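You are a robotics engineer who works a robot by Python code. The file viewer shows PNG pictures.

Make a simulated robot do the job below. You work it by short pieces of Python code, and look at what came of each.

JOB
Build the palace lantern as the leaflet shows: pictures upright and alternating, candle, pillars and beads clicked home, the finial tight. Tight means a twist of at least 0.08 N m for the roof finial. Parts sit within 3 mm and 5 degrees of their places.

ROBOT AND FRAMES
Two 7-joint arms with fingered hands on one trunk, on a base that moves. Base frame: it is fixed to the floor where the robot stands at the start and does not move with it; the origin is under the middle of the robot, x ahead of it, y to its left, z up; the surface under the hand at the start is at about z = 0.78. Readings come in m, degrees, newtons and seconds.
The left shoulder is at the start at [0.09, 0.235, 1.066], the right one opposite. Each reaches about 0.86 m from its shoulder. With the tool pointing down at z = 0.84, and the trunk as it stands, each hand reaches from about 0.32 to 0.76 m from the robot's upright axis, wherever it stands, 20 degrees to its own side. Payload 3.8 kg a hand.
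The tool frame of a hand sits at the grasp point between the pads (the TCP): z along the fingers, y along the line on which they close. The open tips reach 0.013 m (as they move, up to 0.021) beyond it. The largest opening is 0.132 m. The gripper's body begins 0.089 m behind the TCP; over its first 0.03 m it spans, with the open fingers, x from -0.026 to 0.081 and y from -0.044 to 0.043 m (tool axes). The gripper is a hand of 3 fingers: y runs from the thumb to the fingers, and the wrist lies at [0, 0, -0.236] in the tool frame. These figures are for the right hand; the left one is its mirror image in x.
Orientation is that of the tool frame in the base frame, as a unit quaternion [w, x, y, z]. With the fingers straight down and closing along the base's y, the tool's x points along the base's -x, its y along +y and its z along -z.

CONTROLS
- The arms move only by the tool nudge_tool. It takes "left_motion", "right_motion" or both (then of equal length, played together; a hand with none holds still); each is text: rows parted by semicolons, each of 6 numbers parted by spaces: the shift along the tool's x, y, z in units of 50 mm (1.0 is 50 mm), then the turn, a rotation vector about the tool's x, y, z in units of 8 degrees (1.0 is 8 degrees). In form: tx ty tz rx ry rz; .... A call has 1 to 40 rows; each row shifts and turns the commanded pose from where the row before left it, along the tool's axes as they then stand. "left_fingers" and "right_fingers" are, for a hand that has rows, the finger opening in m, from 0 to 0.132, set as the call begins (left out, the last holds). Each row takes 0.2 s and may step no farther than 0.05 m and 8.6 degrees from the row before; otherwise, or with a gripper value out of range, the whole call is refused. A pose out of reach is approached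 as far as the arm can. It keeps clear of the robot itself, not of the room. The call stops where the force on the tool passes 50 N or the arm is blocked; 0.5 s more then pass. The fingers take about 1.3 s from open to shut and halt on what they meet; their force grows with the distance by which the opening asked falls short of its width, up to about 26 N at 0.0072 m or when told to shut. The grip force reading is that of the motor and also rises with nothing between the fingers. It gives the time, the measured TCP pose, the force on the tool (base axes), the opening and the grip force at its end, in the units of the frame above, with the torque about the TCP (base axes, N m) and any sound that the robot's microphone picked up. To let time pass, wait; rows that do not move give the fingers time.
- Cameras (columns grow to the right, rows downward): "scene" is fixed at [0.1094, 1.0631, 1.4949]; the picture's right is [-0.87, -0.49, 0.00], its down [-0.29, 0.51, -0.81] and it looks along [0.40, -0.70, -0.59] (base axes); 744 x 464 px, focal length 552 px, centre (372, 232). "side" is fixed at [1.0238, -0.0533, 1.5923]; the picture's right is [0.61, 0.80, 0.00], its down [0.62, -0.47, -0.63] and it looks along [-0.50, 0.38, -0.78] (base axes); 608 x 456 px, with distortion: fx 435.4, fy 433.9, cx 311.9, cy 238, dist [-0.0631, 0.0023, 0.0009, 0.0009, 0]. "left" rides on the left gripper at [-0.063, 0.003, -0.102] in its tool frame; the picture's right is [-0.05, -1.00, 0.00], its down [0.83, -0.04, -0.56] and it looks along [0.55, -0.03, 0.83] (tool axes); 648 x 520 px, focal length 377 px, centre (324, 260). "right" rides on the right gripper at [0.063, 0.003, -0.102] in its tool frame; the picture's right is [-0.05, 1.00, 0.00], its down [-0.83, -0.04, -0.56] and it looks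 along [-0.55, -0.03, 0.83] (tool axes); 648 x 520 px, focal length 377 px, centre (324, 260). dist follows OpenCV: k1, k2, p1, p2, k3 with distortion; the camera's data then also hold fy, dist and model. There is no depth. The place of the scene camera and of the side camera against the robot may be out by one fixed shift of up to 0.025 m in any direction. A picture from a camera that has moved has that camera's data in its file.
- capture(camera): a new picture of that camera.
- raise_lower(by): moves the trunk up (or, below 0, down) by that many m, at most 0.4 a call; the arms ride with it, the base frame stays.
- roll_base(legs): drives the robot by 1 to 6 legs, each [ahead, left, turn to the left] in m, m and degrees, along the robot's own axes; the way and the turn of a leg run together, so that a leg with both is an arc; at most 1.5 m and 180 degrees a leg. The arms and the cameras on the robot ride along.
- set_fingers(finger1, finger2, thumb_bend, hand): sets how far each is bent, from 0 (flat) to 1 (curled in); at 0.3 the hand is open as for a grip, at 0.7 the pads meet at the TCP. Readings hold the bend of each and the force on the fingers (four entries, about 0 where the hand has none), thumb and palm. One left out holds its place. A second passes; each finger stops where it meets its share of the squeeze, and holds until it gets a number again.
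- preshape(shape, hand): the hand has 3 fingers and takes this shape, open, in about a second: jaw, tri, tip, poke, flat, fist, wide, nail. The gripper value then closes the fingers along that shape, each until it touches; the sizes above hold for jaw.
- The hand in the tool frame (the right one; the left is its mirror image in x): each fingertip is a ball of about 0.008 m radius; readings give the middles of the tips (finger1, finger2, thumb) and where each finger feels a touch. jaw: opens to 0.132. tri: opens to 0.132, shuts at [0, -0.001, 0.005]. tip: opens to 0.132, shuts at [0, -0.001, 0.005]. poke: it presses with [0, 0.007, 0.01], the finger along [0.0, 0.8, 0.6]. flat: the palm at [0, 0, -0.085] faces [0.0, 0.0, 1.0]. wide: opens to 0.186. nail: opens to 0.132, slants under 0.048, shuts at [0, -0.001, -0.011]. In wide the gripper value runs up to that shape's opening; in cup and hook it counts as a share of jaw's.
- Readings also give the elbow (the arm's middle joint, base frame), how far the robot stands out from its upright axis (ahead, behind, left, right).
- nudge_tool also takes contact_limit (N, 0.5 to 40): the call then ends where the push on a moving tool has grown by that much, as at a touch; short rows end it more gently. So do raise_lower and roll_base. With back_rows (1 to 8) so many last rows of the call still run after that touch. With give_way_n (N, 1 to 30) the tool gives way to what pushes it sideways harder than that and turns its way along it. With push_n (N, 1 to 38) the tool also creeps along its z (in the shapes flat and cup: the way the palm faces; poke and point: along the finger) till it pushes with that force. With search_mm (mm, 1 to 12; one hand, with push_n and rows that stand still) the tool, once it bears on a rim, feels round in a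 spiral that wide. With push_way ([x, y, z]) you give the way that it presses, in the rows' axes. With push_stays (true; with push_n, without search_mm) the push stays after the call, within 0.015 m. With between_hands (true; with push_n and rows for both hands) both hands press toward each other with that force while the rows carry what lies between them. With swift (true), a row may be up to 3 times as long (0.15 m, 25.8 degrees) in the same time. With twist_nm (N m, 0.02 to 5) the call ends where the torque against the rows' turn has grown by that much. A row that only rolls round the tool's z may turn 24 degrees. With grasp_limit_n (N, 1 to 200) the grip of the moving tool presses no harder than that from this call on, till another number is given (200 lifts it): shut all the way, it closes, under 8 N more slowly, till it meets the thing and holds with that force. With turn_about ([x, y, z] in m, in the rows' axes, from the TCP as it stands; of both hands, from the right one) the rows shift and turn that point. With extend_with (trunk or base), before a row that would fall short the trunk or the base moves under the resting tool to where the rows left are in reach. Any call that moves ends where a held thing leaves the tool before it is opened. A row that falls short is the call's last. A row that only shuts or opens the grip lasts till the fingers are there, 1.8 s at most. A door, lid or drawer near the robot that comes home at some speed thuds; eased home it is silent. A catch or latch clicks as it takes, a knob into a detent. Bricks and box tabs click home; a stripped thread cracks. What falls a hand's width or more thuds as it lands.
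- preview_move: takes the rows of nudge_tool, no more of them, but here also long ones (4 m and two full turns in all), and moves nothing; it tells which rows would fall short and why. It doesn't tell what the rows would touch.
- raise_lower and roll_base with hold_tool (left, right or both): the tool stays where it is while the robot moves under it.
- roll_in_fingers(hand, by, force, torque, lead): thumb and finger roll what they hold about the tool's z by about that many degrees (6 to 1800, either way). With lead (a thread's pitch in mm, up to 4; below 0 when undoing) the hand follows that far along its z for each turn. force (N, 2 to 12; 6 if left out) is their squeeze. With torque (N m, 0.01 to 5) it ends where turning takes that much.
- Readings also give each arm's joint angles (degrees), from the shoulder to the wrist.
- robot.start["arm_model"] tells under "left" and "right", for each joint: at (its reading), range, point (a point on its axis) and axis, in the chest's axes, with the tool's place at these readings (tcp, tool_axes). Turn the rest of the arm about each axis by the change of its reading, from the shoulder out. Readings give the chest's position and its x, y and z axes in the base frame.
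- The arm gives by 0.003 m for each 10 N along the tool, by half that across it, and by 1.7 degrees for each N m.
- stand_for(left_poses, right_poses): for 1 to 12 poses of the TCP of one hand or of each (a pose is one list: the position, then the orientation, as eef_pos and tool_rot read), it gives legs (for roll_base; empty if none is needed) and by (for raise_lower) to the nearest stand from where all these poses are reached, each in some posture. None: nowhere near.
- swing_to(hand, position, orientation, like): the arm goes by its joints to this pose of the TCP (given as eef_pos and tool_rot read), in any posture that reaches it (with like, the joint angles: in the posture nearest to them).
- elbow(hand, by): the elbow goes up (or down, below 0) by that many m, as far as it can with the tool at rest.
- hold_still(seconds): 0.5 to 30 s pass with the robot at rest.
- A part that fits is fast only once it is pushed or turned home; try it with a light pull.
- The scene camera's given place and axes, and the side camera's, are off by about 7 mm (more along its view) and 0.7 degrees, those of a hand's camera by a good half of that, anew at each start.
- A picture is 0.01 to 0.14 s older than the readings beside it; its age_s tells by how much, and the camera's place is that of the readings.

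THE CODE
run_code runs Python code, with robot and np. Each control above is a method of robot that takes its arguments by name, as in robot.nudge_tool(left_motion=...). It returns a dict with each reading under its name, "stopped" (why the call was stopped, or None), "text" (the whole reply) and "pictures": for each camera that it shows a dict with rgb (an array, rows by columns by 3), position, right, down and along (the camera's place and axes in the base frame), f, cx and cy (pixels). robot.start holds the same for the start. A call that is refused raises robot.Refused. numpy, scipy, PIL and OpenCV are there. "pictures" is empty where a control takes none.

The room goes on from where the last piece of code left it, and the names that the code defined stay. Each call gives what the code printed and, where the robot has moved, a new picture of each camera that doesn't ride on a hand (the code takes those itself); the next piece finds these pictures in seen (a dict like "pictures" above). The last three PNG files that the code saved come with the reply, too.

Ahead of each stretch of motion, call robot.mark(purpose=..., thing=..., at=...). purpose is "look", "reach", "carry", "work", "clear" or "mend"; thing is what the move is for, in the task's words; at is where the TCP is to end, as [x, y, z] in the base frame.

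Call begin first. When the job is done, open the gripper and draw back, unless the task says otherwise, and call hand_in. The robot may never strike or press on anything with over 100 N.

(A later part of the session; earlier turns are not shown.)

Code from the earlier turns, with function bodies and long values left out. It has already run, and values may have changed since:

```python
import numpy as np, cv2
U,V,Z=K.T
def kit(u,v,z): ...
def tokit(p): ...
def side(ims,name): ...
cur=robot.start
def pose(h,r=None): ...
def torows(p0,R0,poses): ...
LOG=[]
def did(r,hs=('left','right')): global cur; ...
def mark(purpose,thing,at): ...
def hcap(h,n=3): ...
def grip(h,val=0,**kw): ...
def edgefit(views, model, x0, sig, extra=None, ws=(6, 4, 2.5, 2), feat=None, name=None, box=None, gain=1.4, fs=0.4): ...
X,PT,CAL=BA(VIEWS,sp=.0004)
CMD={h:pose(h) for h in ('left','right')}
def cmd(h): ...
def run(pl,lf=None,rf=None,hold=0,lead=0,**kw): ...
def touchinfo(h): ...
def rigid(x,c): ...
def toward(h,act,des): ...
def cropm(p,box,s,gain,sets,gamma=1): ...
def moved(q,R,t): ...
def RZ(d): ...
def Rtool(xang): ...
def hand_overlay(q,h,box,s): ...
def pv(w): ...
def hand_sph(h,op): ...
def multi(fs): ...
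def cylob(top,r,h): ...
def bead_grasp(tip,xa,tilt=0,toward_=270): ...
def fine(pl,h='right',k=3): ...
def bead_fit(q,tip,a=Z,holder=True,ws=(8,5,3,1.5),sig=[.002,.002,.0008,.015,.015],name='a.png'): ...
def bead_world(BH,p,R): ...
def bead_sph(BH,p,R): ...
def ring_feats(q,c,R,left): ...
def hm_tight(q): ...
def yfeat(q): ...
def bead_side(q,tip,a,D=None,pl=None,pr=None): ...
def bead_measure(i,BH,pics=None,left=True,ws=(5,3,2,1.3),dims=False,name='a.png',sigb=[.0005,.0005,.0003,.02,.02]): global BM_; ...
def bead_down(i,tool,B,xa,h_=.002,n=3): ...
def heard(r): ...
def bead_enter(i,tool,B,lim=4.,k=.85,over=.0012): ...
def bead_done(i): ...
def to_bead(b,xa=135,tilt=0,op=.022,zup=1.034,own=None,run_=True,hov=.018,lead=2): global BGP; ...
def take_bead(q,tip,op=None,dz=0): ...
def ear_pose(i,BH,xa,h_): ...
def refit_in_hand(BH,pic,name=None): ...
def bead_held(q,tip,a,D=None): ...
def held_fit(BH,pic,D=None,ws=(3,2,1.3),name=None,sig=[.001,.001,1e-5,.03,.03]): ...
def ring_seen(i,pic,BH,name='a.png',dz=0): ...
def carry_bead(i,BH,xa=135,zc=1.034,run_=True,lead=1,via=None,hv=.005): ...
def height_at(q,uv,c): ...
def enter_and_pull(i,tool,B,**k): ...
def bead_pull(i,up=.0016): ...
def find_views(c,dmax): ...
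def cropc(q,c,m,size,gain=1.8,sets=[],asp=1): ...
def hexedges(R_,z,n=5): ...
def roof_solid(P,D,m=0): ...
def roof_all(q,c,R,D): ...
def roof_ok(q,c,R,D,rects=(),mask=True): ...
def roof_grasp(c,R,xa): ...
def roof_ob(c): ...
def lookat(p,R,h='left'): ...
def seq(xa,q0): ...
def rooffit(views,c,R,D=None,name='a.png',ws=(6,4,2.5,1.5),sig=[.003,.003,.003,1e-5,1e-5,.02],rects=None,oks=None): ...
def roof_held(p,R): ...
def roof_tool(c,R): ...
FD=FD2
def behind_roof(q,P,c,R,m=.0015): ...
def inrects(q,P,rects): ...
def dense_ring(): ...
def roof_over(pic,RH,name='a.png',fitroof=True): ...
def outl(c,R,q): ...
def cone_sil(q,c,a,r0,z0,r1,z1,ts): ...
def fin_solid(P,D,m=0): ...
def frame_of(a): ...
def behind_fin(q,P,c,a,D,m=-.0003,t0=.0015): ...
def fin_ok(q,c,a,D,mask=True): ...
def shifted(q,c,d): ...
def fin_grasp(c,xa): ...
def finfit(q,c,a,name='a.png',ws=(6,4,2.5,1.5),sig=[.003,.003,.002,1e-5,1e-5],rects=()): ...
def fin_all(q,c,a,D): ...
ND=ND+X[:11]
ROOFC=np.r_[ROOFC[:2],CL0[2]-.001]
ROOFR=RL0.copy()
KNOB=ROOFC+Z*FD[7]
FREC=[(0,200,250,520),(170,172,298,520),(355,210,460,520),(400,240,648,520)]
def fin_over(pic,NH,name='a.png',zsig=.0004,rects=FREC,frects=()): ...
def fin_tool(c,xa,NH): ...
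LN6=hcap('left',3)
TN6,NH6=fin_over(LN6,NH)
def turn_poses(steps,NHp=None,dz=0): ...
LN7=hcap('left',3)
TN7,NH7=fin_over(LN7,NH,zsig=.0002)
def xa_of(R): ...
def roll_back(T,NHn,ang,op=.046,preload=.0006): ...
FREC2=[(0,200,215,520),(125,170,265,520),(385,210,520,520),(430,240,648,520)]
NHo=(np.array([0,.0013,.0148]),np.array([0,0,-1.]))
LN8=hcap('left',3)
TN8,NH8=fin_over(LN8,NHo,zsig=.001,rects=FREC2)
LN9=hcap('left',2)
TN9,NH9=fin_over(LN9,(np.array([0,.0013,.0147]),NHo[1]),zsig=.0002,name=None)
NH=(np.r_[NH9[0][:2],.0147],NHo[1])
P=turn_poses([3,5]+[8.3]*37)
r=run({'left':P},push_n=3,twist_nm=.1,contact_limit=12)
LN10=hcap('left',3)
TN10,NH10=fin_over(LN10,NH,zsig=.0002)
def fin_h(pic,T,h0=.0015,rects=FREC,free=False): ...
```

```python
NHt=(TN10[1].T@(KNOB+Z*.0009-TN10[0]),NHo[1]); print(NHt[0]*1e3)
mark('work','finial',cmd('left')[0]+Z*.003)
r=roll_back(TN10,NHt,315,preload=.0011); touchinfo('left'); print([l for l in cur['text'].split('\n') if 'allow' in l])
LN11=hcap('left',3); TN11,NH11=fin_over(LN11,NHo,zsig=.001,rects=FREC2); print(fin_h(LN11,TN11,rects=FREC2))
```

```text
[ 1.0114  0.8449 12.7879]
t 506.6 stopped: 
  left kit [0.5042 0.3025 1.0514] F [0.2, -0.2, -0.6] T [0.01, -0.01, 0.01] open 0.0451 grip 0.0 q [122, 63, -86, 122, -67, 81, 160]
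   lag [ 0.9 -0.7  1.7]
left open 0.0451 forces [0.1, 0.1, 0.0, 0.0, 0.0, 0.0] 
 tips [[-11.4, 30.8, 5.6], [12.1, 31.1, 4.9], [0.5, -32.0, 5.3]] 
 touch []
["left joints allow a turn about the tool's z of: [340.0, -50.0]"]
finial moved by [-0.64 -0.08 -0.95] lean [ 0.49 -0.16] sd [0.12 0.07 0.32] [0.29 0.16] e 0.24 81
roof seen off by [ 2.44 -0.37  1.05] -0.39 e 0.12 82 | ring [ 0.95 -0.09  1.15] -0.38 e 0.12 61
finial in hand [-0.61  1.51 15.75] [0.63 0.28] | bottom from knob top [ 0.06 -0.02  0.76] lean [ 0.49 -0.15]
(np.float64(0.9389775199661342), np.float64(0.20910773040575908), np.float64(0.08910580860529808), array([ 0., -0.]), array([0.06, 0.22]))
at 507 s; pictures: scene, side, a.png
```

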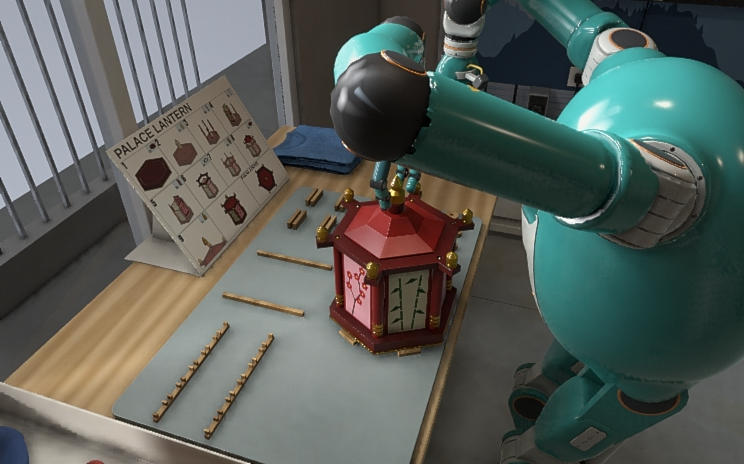

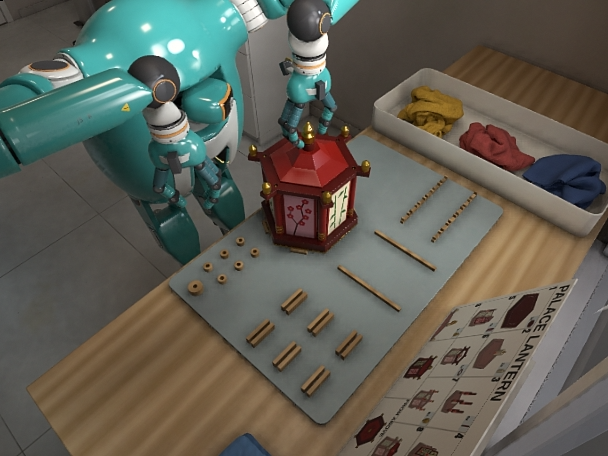

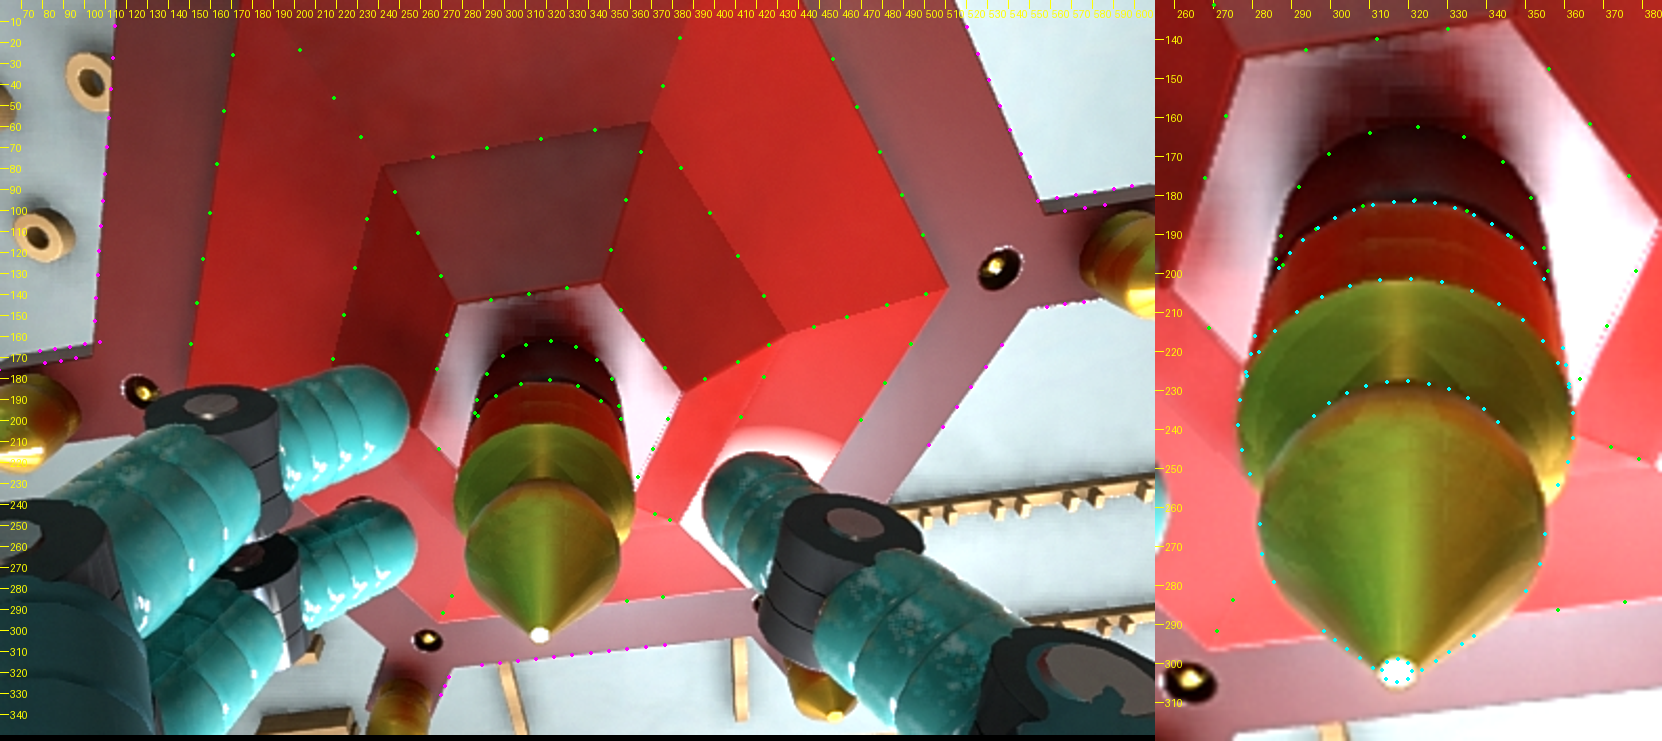

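```python
pc,Rc=cmd('left'); mark('work','finial',pc)
p1=pc+Rc@np.array([-.0008,.0002,.0009])
r=run({'left':[(p1,Rc)]},lf=0,hold=8,grasp_limit_n=11); touchinfo('left')
LN12=hcap('left',2); TN12,NH12=fin_over(LN12,(np.array([0,.0013,.0147]),NHo[1]),zsig=.0002,name=None)
```

```text
t 508.5 stopped: 
  left kit [0.5025 0.3035 1.0491] F [-0.09, 0.12, -0.18] T [-0.03, -0.05, -0.02] open 0.0162 grip 8.0 q [122, 63, -86, 122, -67, 81, 160]
   lag left [0.  0.4 0.3] [-0.36 -0.04 -0.14]
left open 0.0162 forces [4.6, 3.5, 0.0, 0.1, 7.8, 0.0] 
 tips [[-12.0, 17.0, 6.5], [12.7, 18.0, 5.3], [-0.5, -16.4, 4.2]] 
 touch [[-7.0, 14.2, 6.1], [8.9, 12.6, 5.1], [-0.6, -11.8, 4.1]]
finial moved by [ 0.76 -0.72 -0.21] lean [0.65 0.03] sd [0.13 0.11 0.35] [0.31 0.22] e 0.23 63
roof seen off by [ 1.96 -0.12 -0.06] -0.06 e 0.12 66 | ring [0.63 0.32 0.02] -0.29 e 0.12 58
finial in hand [ 0.89  1.84 14.92] [0.75 0.17] | bottom from knob top [0.19 0.09 0.41] lean [0.65 0.03]
at 509 s; pictures: scene, side
```

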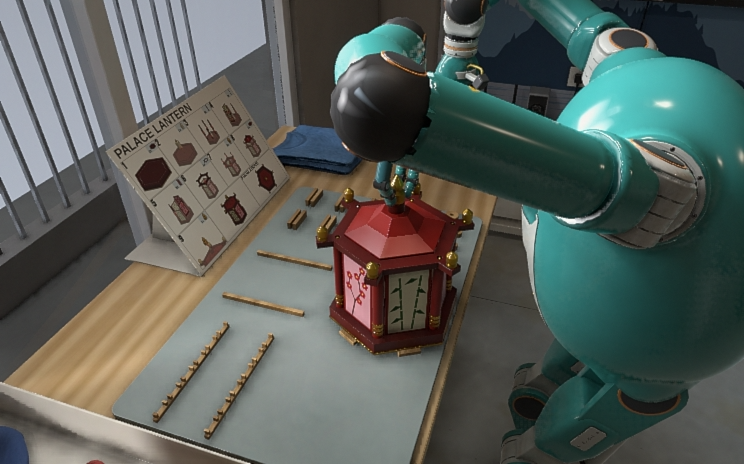

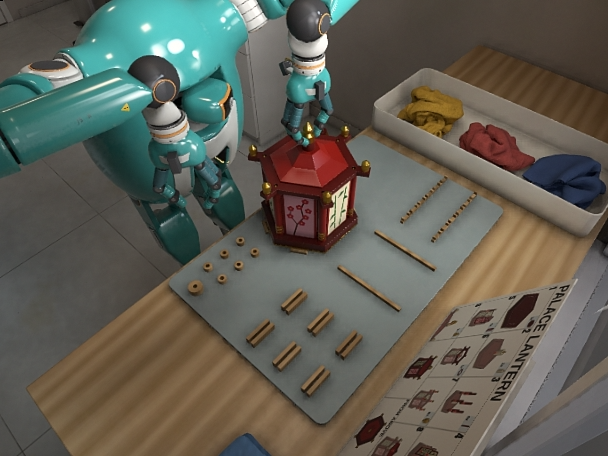

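```python
NH=(np.array([.00075,.0017,.0148]),NHo[1])
P=turn_poses([2,4,6]+[8.3]*37); sh=kit(-.0011,.00035,0)
P=[(p+sh*min(1,(i+1)/6),R) for i,(p,R) in enumerate(P)]
xa_start=xa_of(pose('left')[1])
r=run({'left':P},push_n=2.5,twist_nm=.1,contact_limit=12)
print(r['stopped'],heard(r),'turned',(xa_start-xa_of(pose('left')[1]))%360); touchinfo('left'); print([l for l in cur['text'].split('\n') if 'allow' in l])
LN13=hcap('left',3); TN13,NH13=fin_over(LN13,NH,zsig=.0004); print(fin_h(LN13,TN13))
```

```text
t 517.1 stopped: 
  left kit [0.5008 0.3016 1.0487] F [-0.5, 1.3, 3.1] T [0.02, 0.0, 0.02] open 0.0173 grip 10.8 q [92, 53, -50, 122, -78, 106, -151]
   lag left [0. 0. 0.] [0. 0. 0.]
None [] turned 319.135129629066
left open 0.0173 forces [6.1, 7.2, 0.0, 0.0, 10.8, 0.0] 
 tips [[-11.8, 17.3, 4.9], [12.2, 16.7, 4.8], [-0.5, -16.4, 4.2]] 
 touch [[-7.4, 12.8, 5.3], [7.2, 13.3, 5.1], [-0.4, -11.4, 4.2]]
["left joints allow a turn about the tool's z of: [20.0, -330.0]"]
finial moved by [ 0.34 -0.07  1.4 ] lean [0.26 0.36] sd [0.13 0.14 0.4 ] [0.28 0.29] e 0.28 62
roof seen off by [ 1.72 -0.99  1.58] -1.31 e 0.15 70 | ring [ 1.17 -1.11  1.65] -0.32 e 0.06 42
finial in hand [ 1.    1.93 13.4 ] [ 0.11 -0.05] | bottom from knob top [ 0.01 -0.15 -0.13] lean [0.25 0.36]
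(np.float64(-0.13374005651248635), np.float64(0.21999096736300158), np.float64(0.120969063775327), array([ 0., -0.]), array([-0.06,  0.04]))
at 517 s; pictures: scene, side, a.png
```

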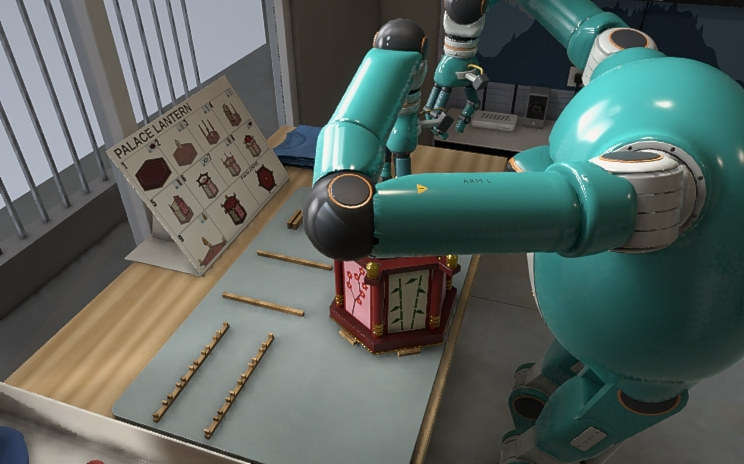

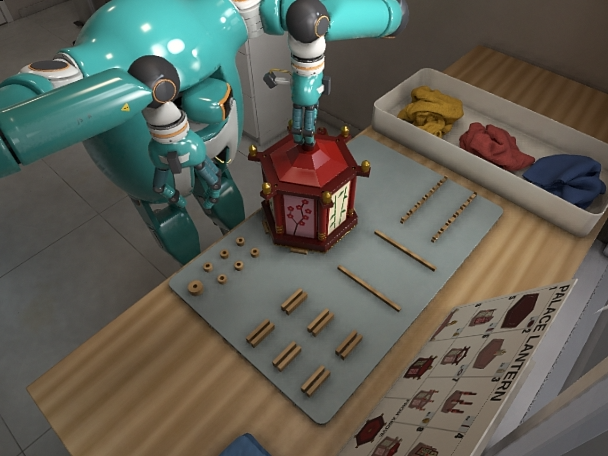

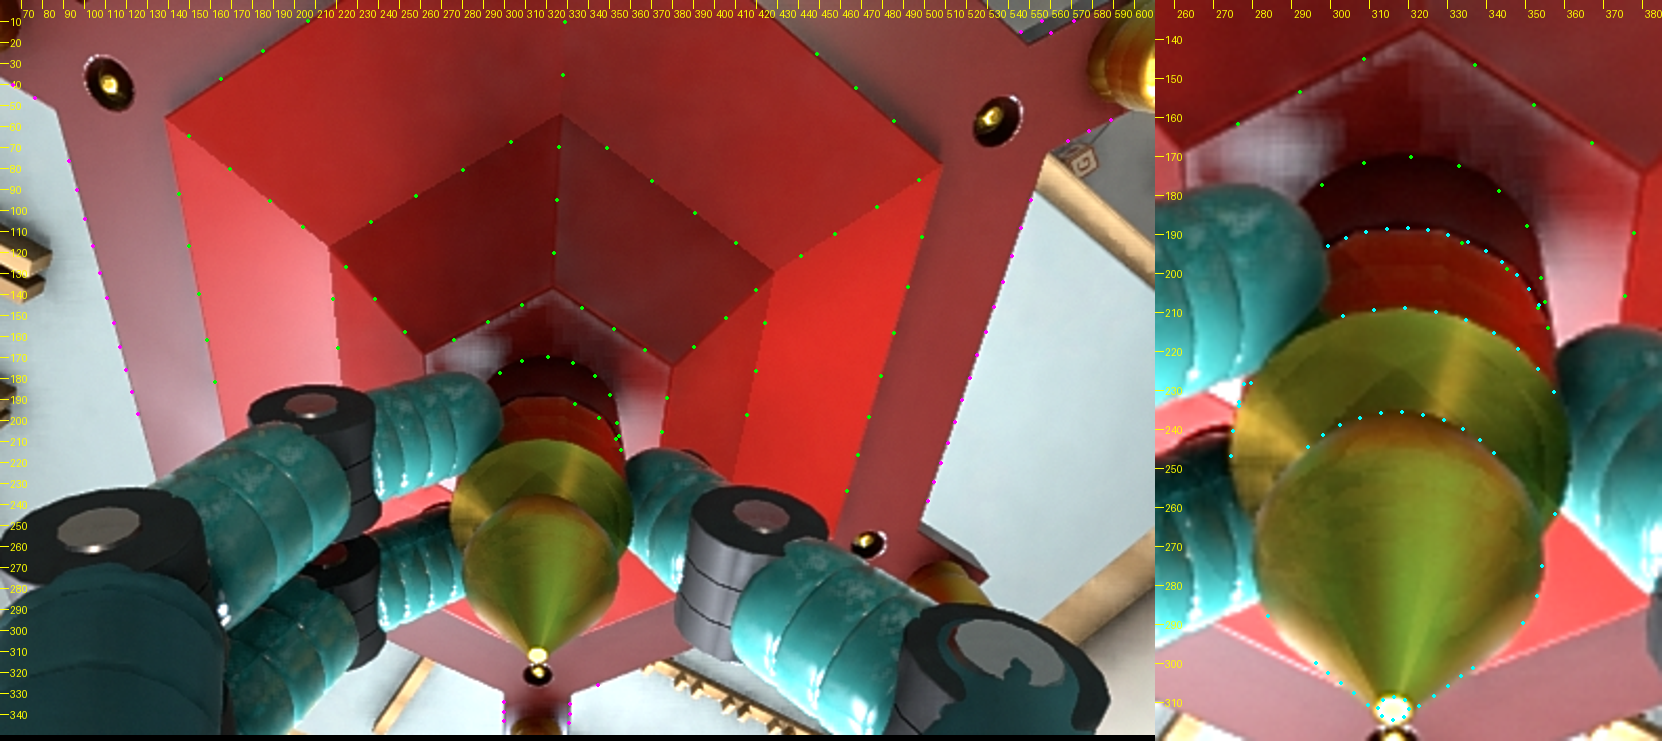

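```python
NH=(np.r_[NH13[0][:2],.0135],NHo[1])
P=turn_poses([3.]*5); xa_start=xa_of(pose('left')[1]); mark('work','finial',P[-1][0])
r=run({'left':P},push_n=2.5,twist_nm=.11,contact_limit=12,hold=3)
print(r['stopped'],heard(r),'turned',(xa_start-xa_of(pose('left')[1]))%360); touchinfo('left'); print([l for l in cur['text'].split('\n') if 'allow' in l or 'torque' in l or 'mean' in l])
LN14=hcap('left',3); TN14,NH14=fin_over(LN14,NH,zsig=.0004); print(fin_h(LN14,TN14))
```

```text
t 519.2 stopped: 
  left kit [0.5011 0.3017 1.0486] F [0.29, 0.29, 2.3] T [0.03, 0.0, 0.02] open 0.0175 grip 9.6 q [92, 52, -48, 122, -78, 108, -166]
   lag left [0. 0. 0.] [0. 0. 0.]
None [] turned 15.024030419775848
left open 0.0175 forces [5.7, 6.1, 0.0, 0.1, 8.5, 0.0] 
 tips [[-11.8, 17.3, 4.9], [12.0, 16.3, 4.6], [-0.5, -16.4, 4.2]] 
 touch [[-6.8, 13.0, 4.8], [7.7, 13.5, 4.0], [-0.6, -10.4, 4.0]]
['left_mean force: [0.29, 0.29, 2.3]', 'left_wrist_torque: [0.03, 0.0, 0.02]', 'right_mean force: [-0.15, 0.05, -0.59]', 'right_wrist_torque: [-0.01, -0.02, 0.0]', "left joints allow a turn about the tool's z of: [0.0, -350.0]"]
finial moved by [ 0.01  0.31 -0.1 ] lean [0.42 0.3 ] sd [0.12 0.15 0.34] [0.3  0.27] e 0.23 60
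roof seen off by [ 1.73 -1.28  1.34] -1.37 e 0.18 73 | ring [ 1.35 -1.31  1.61] -0.32 e 0.07 56
finial in hand [ 1.09  1.63 13.59] [0.3  0.12] | bottom from knob top [-0.02  0.15 -0.17] lean [0.42 0.31]
(np.float64(-0.03973172120890671), np.float64(0.2062558031479537), np.float64(0.1133486014938354), array([-0., -0.]), array([-0.2 ,  0.06]))
at 519 s; pictures: scene, side, a.png
```

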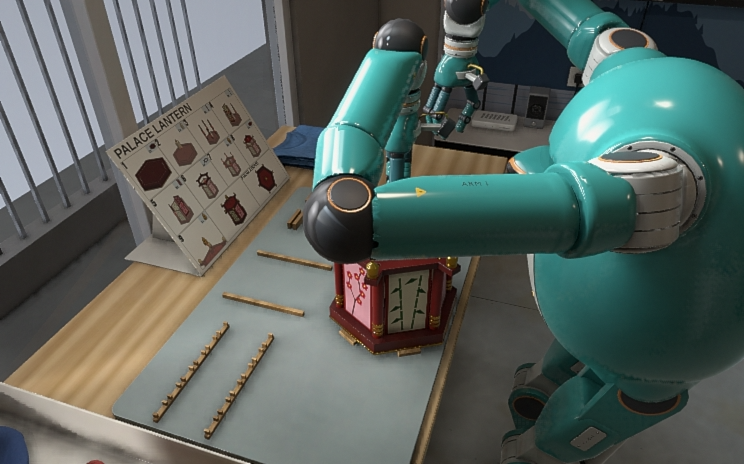

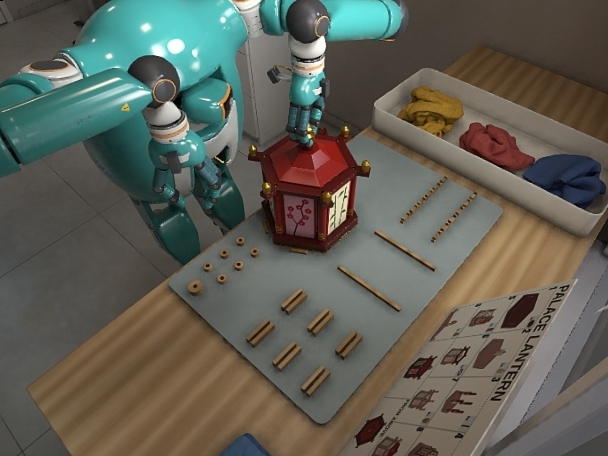

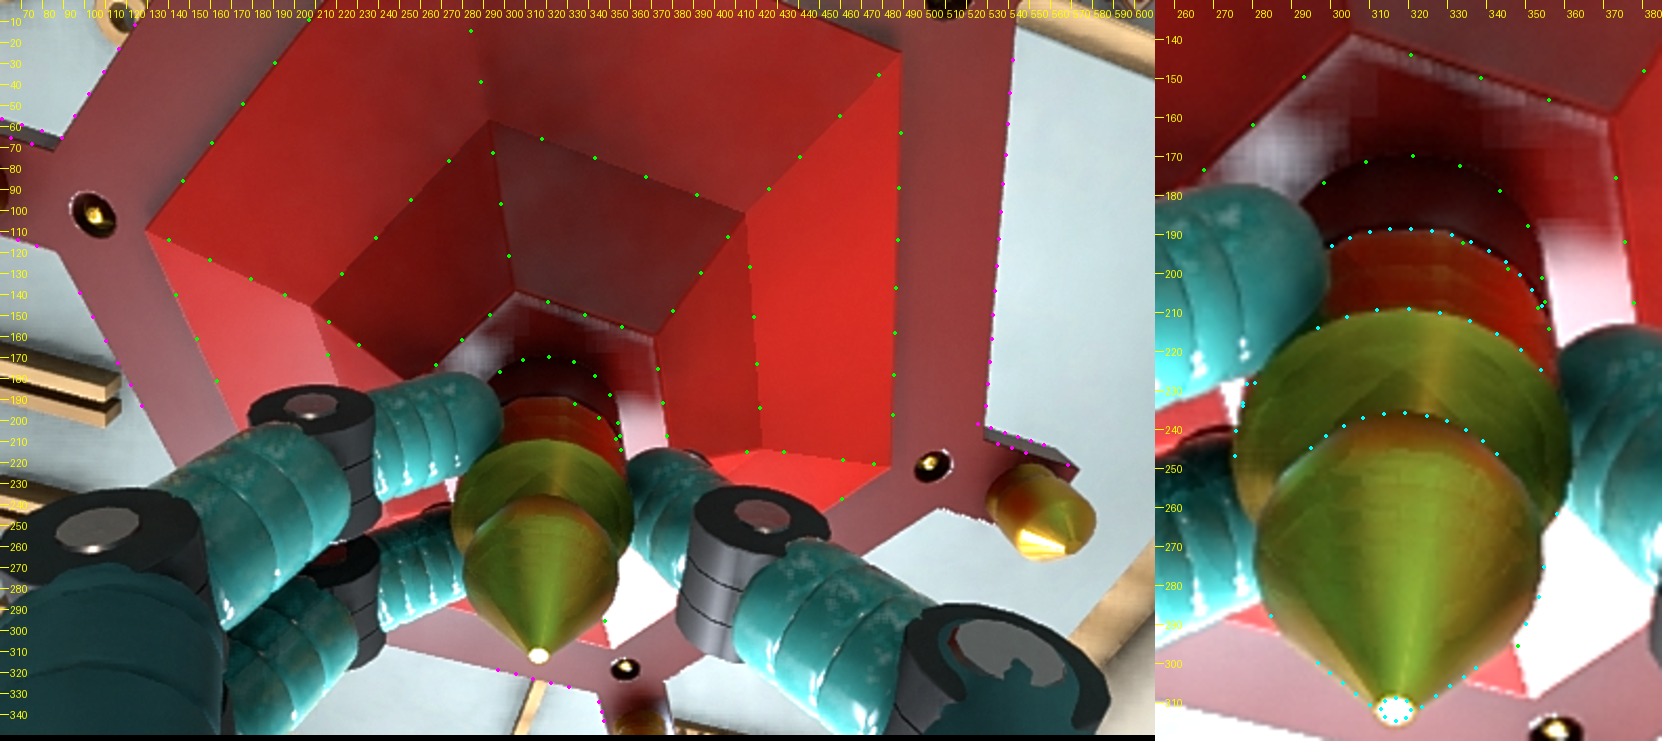

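```python
NHt=(TN14[1].T@(KNOB-TN14[0]),NHo[1]); print(NHt[0]*1e3)
mark('work','finial',cmd('left')[0]+Z*.001)
r=roll_back(TN14,NHt,300,preload=.0006); touchinfo('left'); print([l for l in cur['text'].split('\n') if 'allow' in l])
LN15=hcap('left',3); TN15,NH15=fin_over(LN15,NHo,zsig=.001,rects=FREC2); print(fin_h(LN15,TN15,h0=0,rects=FREC2))
```

```text
[ 1.0651  1.7798 13.4216]
t 524.3 stopped: 
  left kit [0.5022 0.3026 1.049 ] F [0.0, -0.8, -0.2] T [-0.04, 0.03, -0.01] open 0.0451 grip 0.1 q [118, 62, -82, 122, -68, 84, 127]
   lag [-1.3  1.4 -1.6]
left open 0.0451 forces [0.0, 0.1, 0.0, 0.0, 0.0, 0.1] 
 tips [[-11.6, 31.1, 5.5], [12.0, 30.9, 5.6], [0.5, -31.6, 5.3]] 
 touch []
["left joints allow a turn about the tool's z of: [300.0, -50.0]"]
finial moved by [ 0.94 -0.39  1.16] lean [0.16 0.11] sd [0.11 0.1  0.34] [0.26 0.21] e 0.25 81
roof seen off by [ 1.53 -0.37  0.7 ] -1.13 e 0.22 77 | ring [1.03 0.3  0.98] -0.11 e 0.11 61
finial in hand [ 0.93  0.9  13.64] [-0.22 -0.23] | bottom from knob top [-0.2   0.23  0.81] lean [0.16 0.11]
(np.float64(0.44805350530651405), np.float64(0.2300315441523714), np.float64(0.16199999441656193), array([-0.,  0.]), array([-0.2 , -0.02]))
at 524 s; pictures: scene, side, a.png
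```

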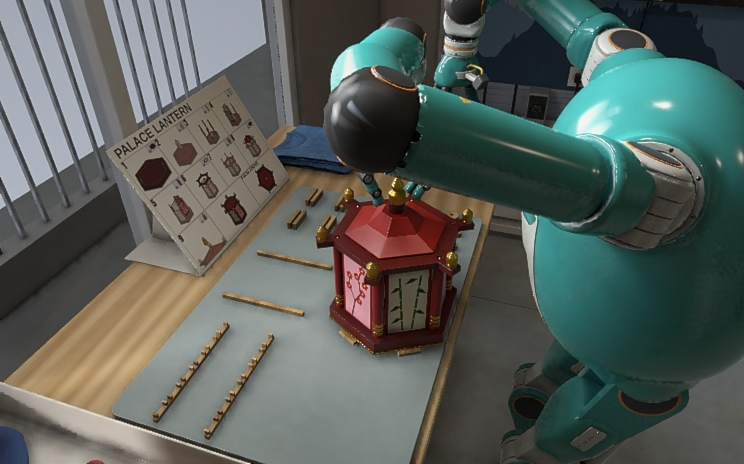

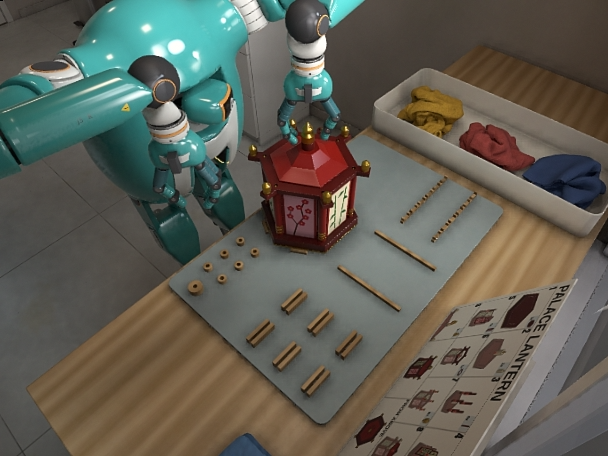

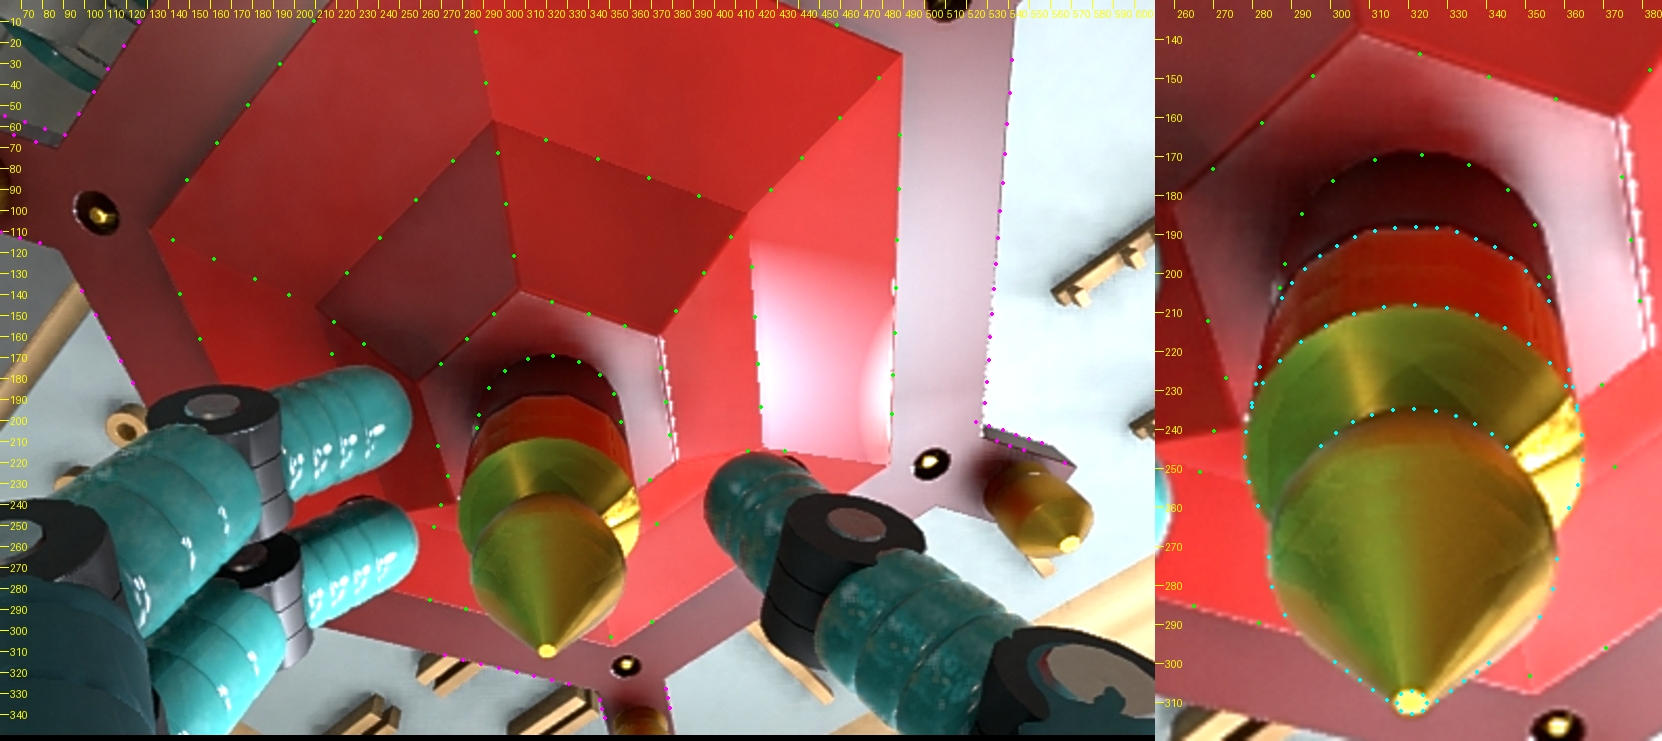

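```python
pc,Rc=cmd('left'); mark('work','finial',pc)
p1=pc+Rc@np.array([.0003,-.0002,-.0006])
r=run({'left':[(p1,Rc)]},lf=0,hold=8,grasp_limit_n=12); touchinfo('left')
LN16=hcap('left',2); TN16,NH16=fin_over(LN16,(np.array([0,.0013,.0145]),NHo[1]),zsig=.0002,name=None)
NH=(np.r_[NH16[0][:2],.0145],NHo[1])
P=turn_poses([2,4]+[5.5]*38); xa_start=xa_of(pose('left')[1])
r=run({'left':P},push_n=2.5,twist_nm=.11,contact_limit=12)
print(r['stopped'],heard(r),'turned',(xa_start-xa_of(pose('left')[1]))%360); touchinfo('left'); print([l for l in cur['text'].split('\n') if 'allow' in l or 'torque' in l or 'mean' in l])
LN17=hcap('left',3); TN17,NH17=fin_over(LN17,NH,zsig=.0004); print(fin_h(LN17,TN17,h0=0))
```

```text
t 527.2 stopped: 
  left kit [0.5033 0.3021 1.0493] F [0.16, 0.18, 0.13] T [-0.04, -0.01, 0.03] open 0.0169 grip 12.6 q [118, 62, -82, 122, -68, 84, 127]
   lag left [-0.5  1.1 -1.9] [ 0.19 -0.11  0.02]
left open 0.0169 forces [4.9, 6.3, 0.0, 0.0, 11.4, 0.1] 
 tips [[-11.8, 16.9, 5.4], [11.6, 18.6, 5.9], [0.2, -17.0, 3.8]] 
 touch [[-8.8, 12.7, 5.2], [7.4, 14.1, 6.1], [1.1, -11.7, 4.0]]
finial moved by [-0.15 -0.62 -0.03] lean [-0.23 -0.01] sd [0.11 0.11 0.26] [0.23 0.21] e 0.22 59
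roof seen off by [ 1.68 -0.98 -0.14] -1.62 e 0.15 71 | ring [ 1.57 -0.31  0.38] -0.4 e 0.12 58
finial in hand [ 0.34  1.84 14.52] [-0.23 -0.04] | bottom from knob top [-0.24  0.19  1.06] lean [-0.23 -0.01]
t 532.7 stopped: stopped in row 24 (left hand): the torque grew by the amount asked; the commanded pose is now the measured one
  left kit [0.5011 0.2982 1.0481] F [-0.7, 0.7, 0.7] T [0.01, -0.01, 0.05] open 0.0164 grip 12.1 q [106, 59, -66, 122, -72, 94, 9]
   lag left [0. 0. 0.] [0. 0. 0.]
stopped in row 24 (left hand): the torque grew by the amount asked; the commanded pose is now the measured one [] turned 121.88072032365245
left open 0.0164 forces [5.5, 8.3, 0.0, 0.0, 12.8, 0.1] 
 tips [[-12.4, 18.3, 5.0], [11.6, 18.6, 5.9], [-0.5, -17.1, 5.2]] 
 touch [[-7.7, 13.1, 5.1], [7.4, 14.5, 5.6], [0.4, -11.6, 4.6]]
['left_wrist_torque: [0.01, -0.01, 0.05]', 'right_wrist_torque: [-0.02, 0.01, 0.02]', "left joints allow a turn about the tool's z of: [180.0, -170.0]", 'stopped in row 24 (left hand): the torque grew by the amount asked; the commanded pose is now the measured one']
finial moved by [-0.07  0.22  1.03] lean [0.9  0.28] sd [0.16 0.16 0.4 ] [0.34 0.34] e 0.21 58
roof seen off by [-0.59 -1.08 -0.29] -1.96 e 0.12 69 | ring [-0.19 -1.01 -0.44] -0.3 e 0.12 60
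finial in hand [ 0.37  2.07 13.47] [-0.98  0.32] | bottom from knob top [ 0.16 -0.19  1.09] lean [0.89 0.31]
(np.float64(0.6473513474768151), np.float64(0.26568687160159904), np.float64(0.11873397445614624), array([0., 0.]), array([0.02, 0.36]))
at 533 s; pictures: scene, side, a.png
```

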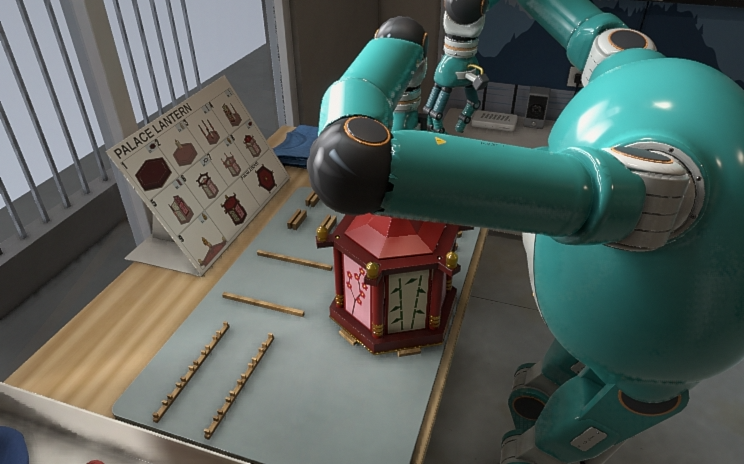

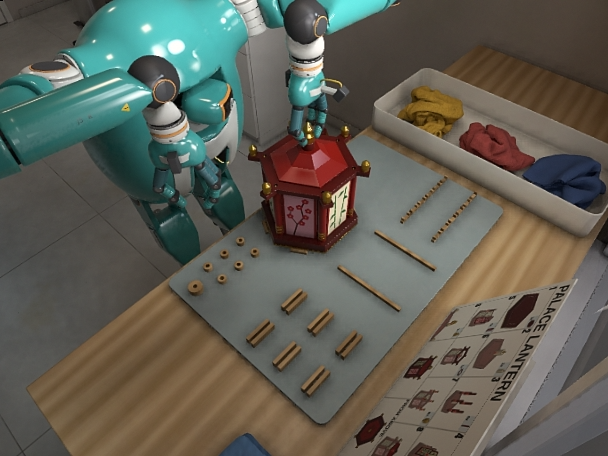

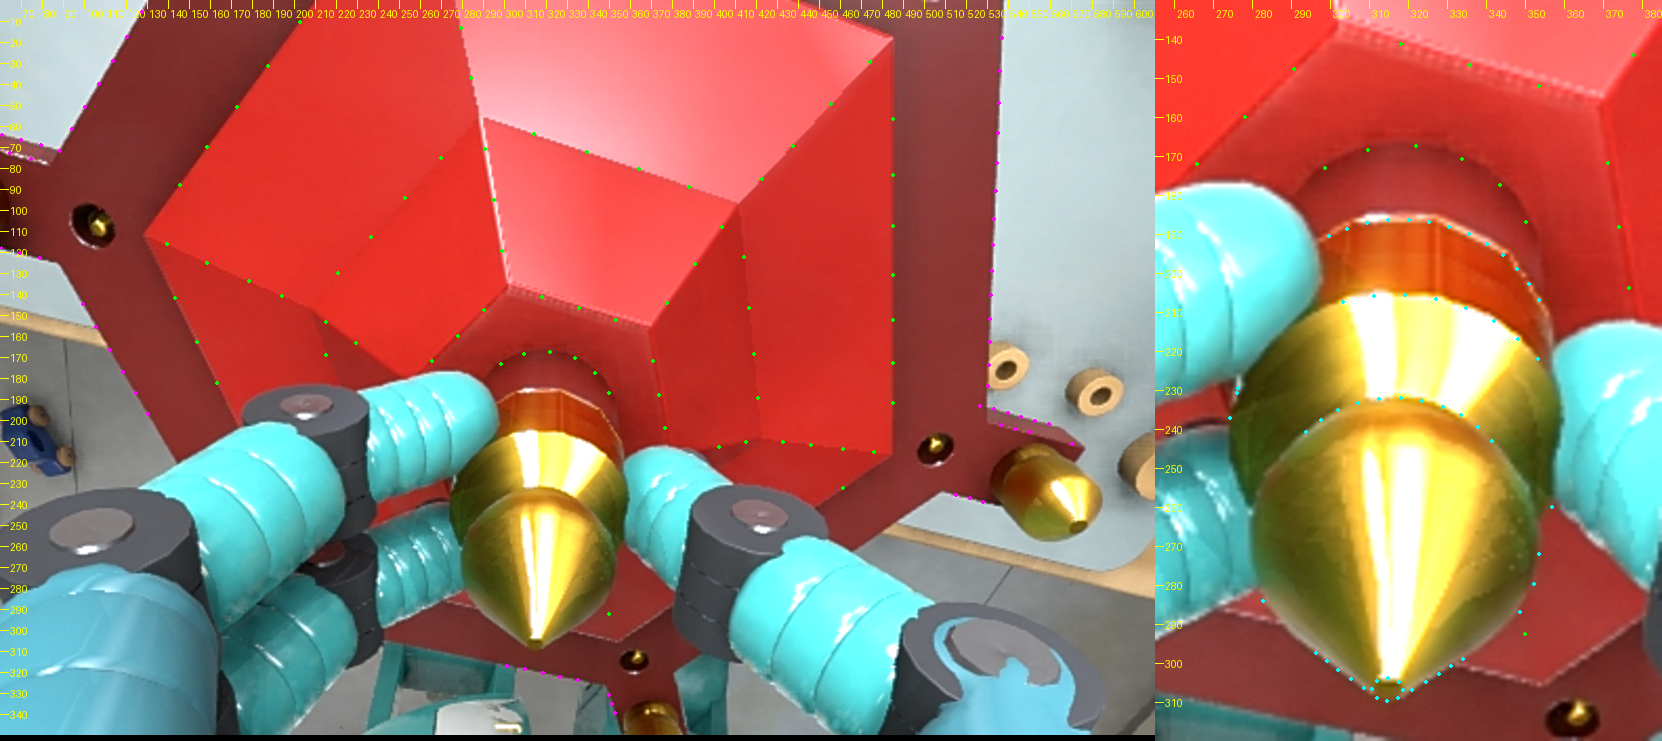

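```python
def tq(n=10):
    v=np.array([robot.capture(camera='left')['left_wrist_torque'] for i in range(n)],float); return v.mean(0).round(3),v.std(0).round(3)
print('now',tq())
NH=(np.r_[NH17[0][:2],.0137],NHo[1])
P=turn_poses([1.]*4); xa_start=xa_of(pose('left')[1]); mark('work','finial',P[-1][0])
r=run({'left':P},twist_nm=.1,hold=2)
print(r['stopped'],heard(r),'turned',(xa_start-xa_of(pose('left')[1]))%360); touchinfo('left'); print('held',tq())
LN18=hcap('left',3); TN18,NH18=fin_over(LN18,NH,zsig=.0004)
```

```text
Traceback (most recent call last):
  File "code318", line 3, in <module>
    print('now',tq())
                ~~^^
  File "code318", line 2, in tq
    v=np.array([robot.capture(camera='left')['left_wrist_torque'] for i in range(n)],float); return v.mean(0).round(3),v.std(0).round(3)
                ~~~~~~~~~~~~~~~~~~~~~~~~~~~~^^^^^^^^^^^^^^^^^^^^^
KeyError: 'left_wrist_torque'
at 533 s; pictures: none, as the robot has not moved
```

```python
r_=robot.capture(camera='left'); print(list(r_.keys()))
r_=robot.preview_move(left_motion='0 0 0 0 0 0'); print(list(r_.keys()))
tz=np.array([l['left_wrist_torque'] for l in LOG[-60:] if 'left_wrist_torque' in l and abs(l['left_grasp_force'])<.5 and np.linalg.norm(l['left_contact_force'])<2]); print(len(tz),tz.mean(0),tz.std(0))
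```

```text
['stopped', 'text', 'taken', 'pictures']
['stopped', 'text', 'every row is in reach', 'left fingertips at the last pose, as now bent (base frame)', 'pictures']
40 [ 0.0003 -0.0003 -0.0012] [0.0208 0.0212 0.0175]
at 533 s; pictures: scene, side
```

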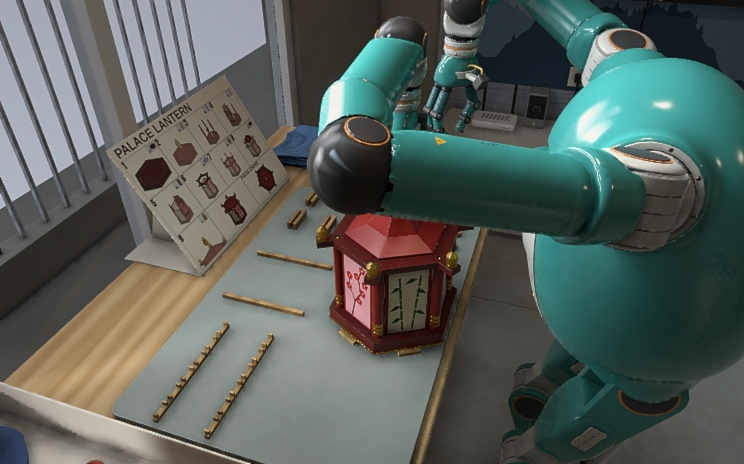

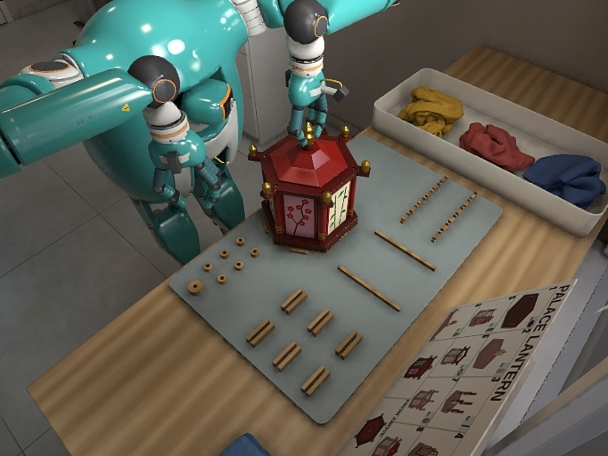

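```python
NH=(np.r_[NH17[0][:2],.0137],NHo[1])
P=turn_poses([1.]*4); xa_start=xa_of(pose('left')[1]); mark('work','finial',P[-1][0])
r=run({'left':P},twist_nm=.11)
print(r['stopped'],heard(r),'turned',(xa_start-xa_of(pose('left')[1]))%360); touchinfo('left')
LN18=hcap('left',3); TN18,NH18=fin_over(LN18,NH,zsig=.0004)
```

```text
t 533.8 stopped: 
  left kit [0.5011 0.2982 1.0483] F [-0.9, -0.9, 0.8] T [0.02, -0.02, 0.15] open 0.0165 grip 11.9 q [106, 59, -66, 121, -72, 94, 6]
   lag left [0.  0.1 0.2] [0.   0.12 0.63]
None [] turned 3.3723893418718376
left open 0.0165 forces [5.2, 8.9, 0.1, 0.0, 13.5, 0.0] 
 tips [[-12.4, 18.3, 5.0], [11.6, 18.6, 5.9], [-0.5, -17.1, 5.2]] 
 touch [[-8.5, 13.3, 4.7], [7.3, 13.8, 6.1], [2.2, -10.7, 5.1]]
finial moved by [ 0.02 -0.17  0.32] lean [1.1  0.47] sd [0.13 0.14 0.35] [0.32 0.28] e 0.15 58
roof seen off by [-0.7  -1.07 -0.18] -1.96 e 0.11 68 | ring [-0.34 -1.01 -0.3 ] -0.35 e 0.1 58
finial in hand [ 0.38  1.9  13.38] [-1.08  0.55] | bottom from knob top [ 0.28 -0.3   1.27] lean [1.08 0.5 ]
at 534 s; pictures: scene, side, a.png
```

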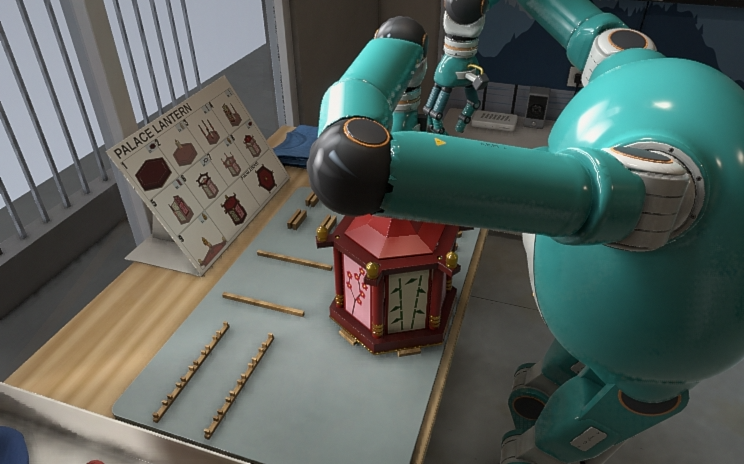

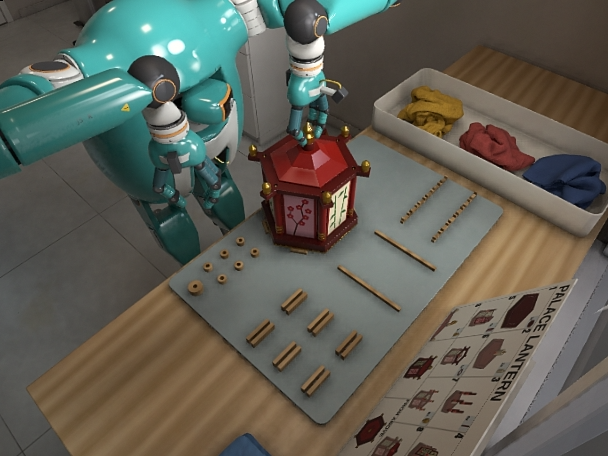

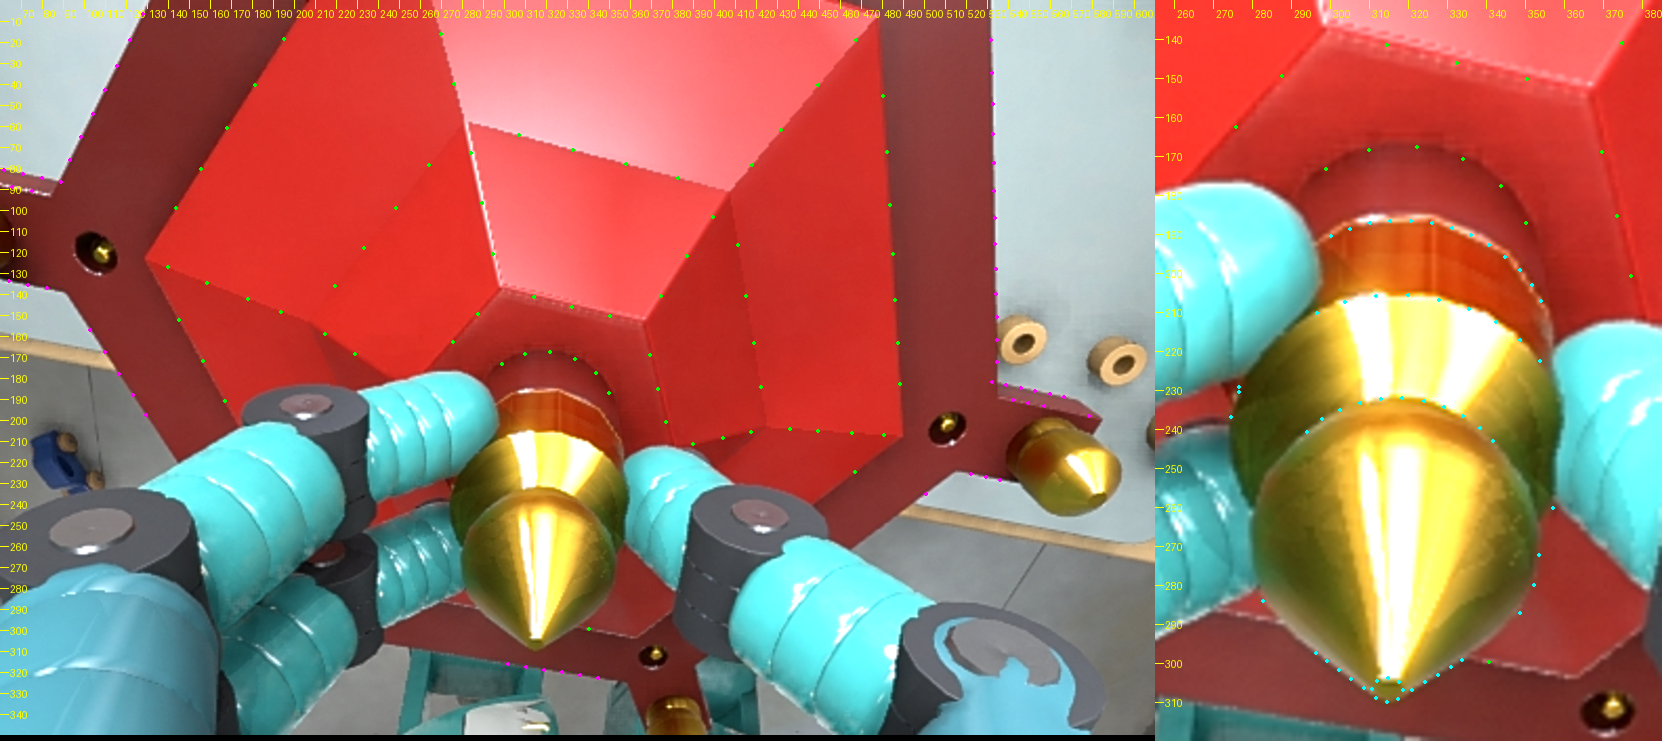

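```python
tzs=[]
for i in range(4):
    r=robot.hold_still(seconds=.5); cur=r; tzs.append(r['left_wrist_torque']); print(r['time_s'],r['left_wrist_torque'],r.get('left_mean force'),heard(r),xa_of(pose('left',r)[1]).round(2))
print(np.mean(tzs,0))
```

```text
534.3 [0.01, 0.01, 0.12] [-0.23, 0.06, 0.0] [] -171.91
534.8 [-0.02, -0.02, 0.15] [0.27, -0.09, 0.25] [] -171.91
535.4 [0.0, 0.02, 0.14] [0.0, -0.31, -0.23] [] -171.91
535.9 [-0.01, -0.04, 0.13] [-0.6, -0.23, -0.12] [] -171.91
[-0.005  -0.0075  0.135 ]
at 536 s; pictures: scene, side
```

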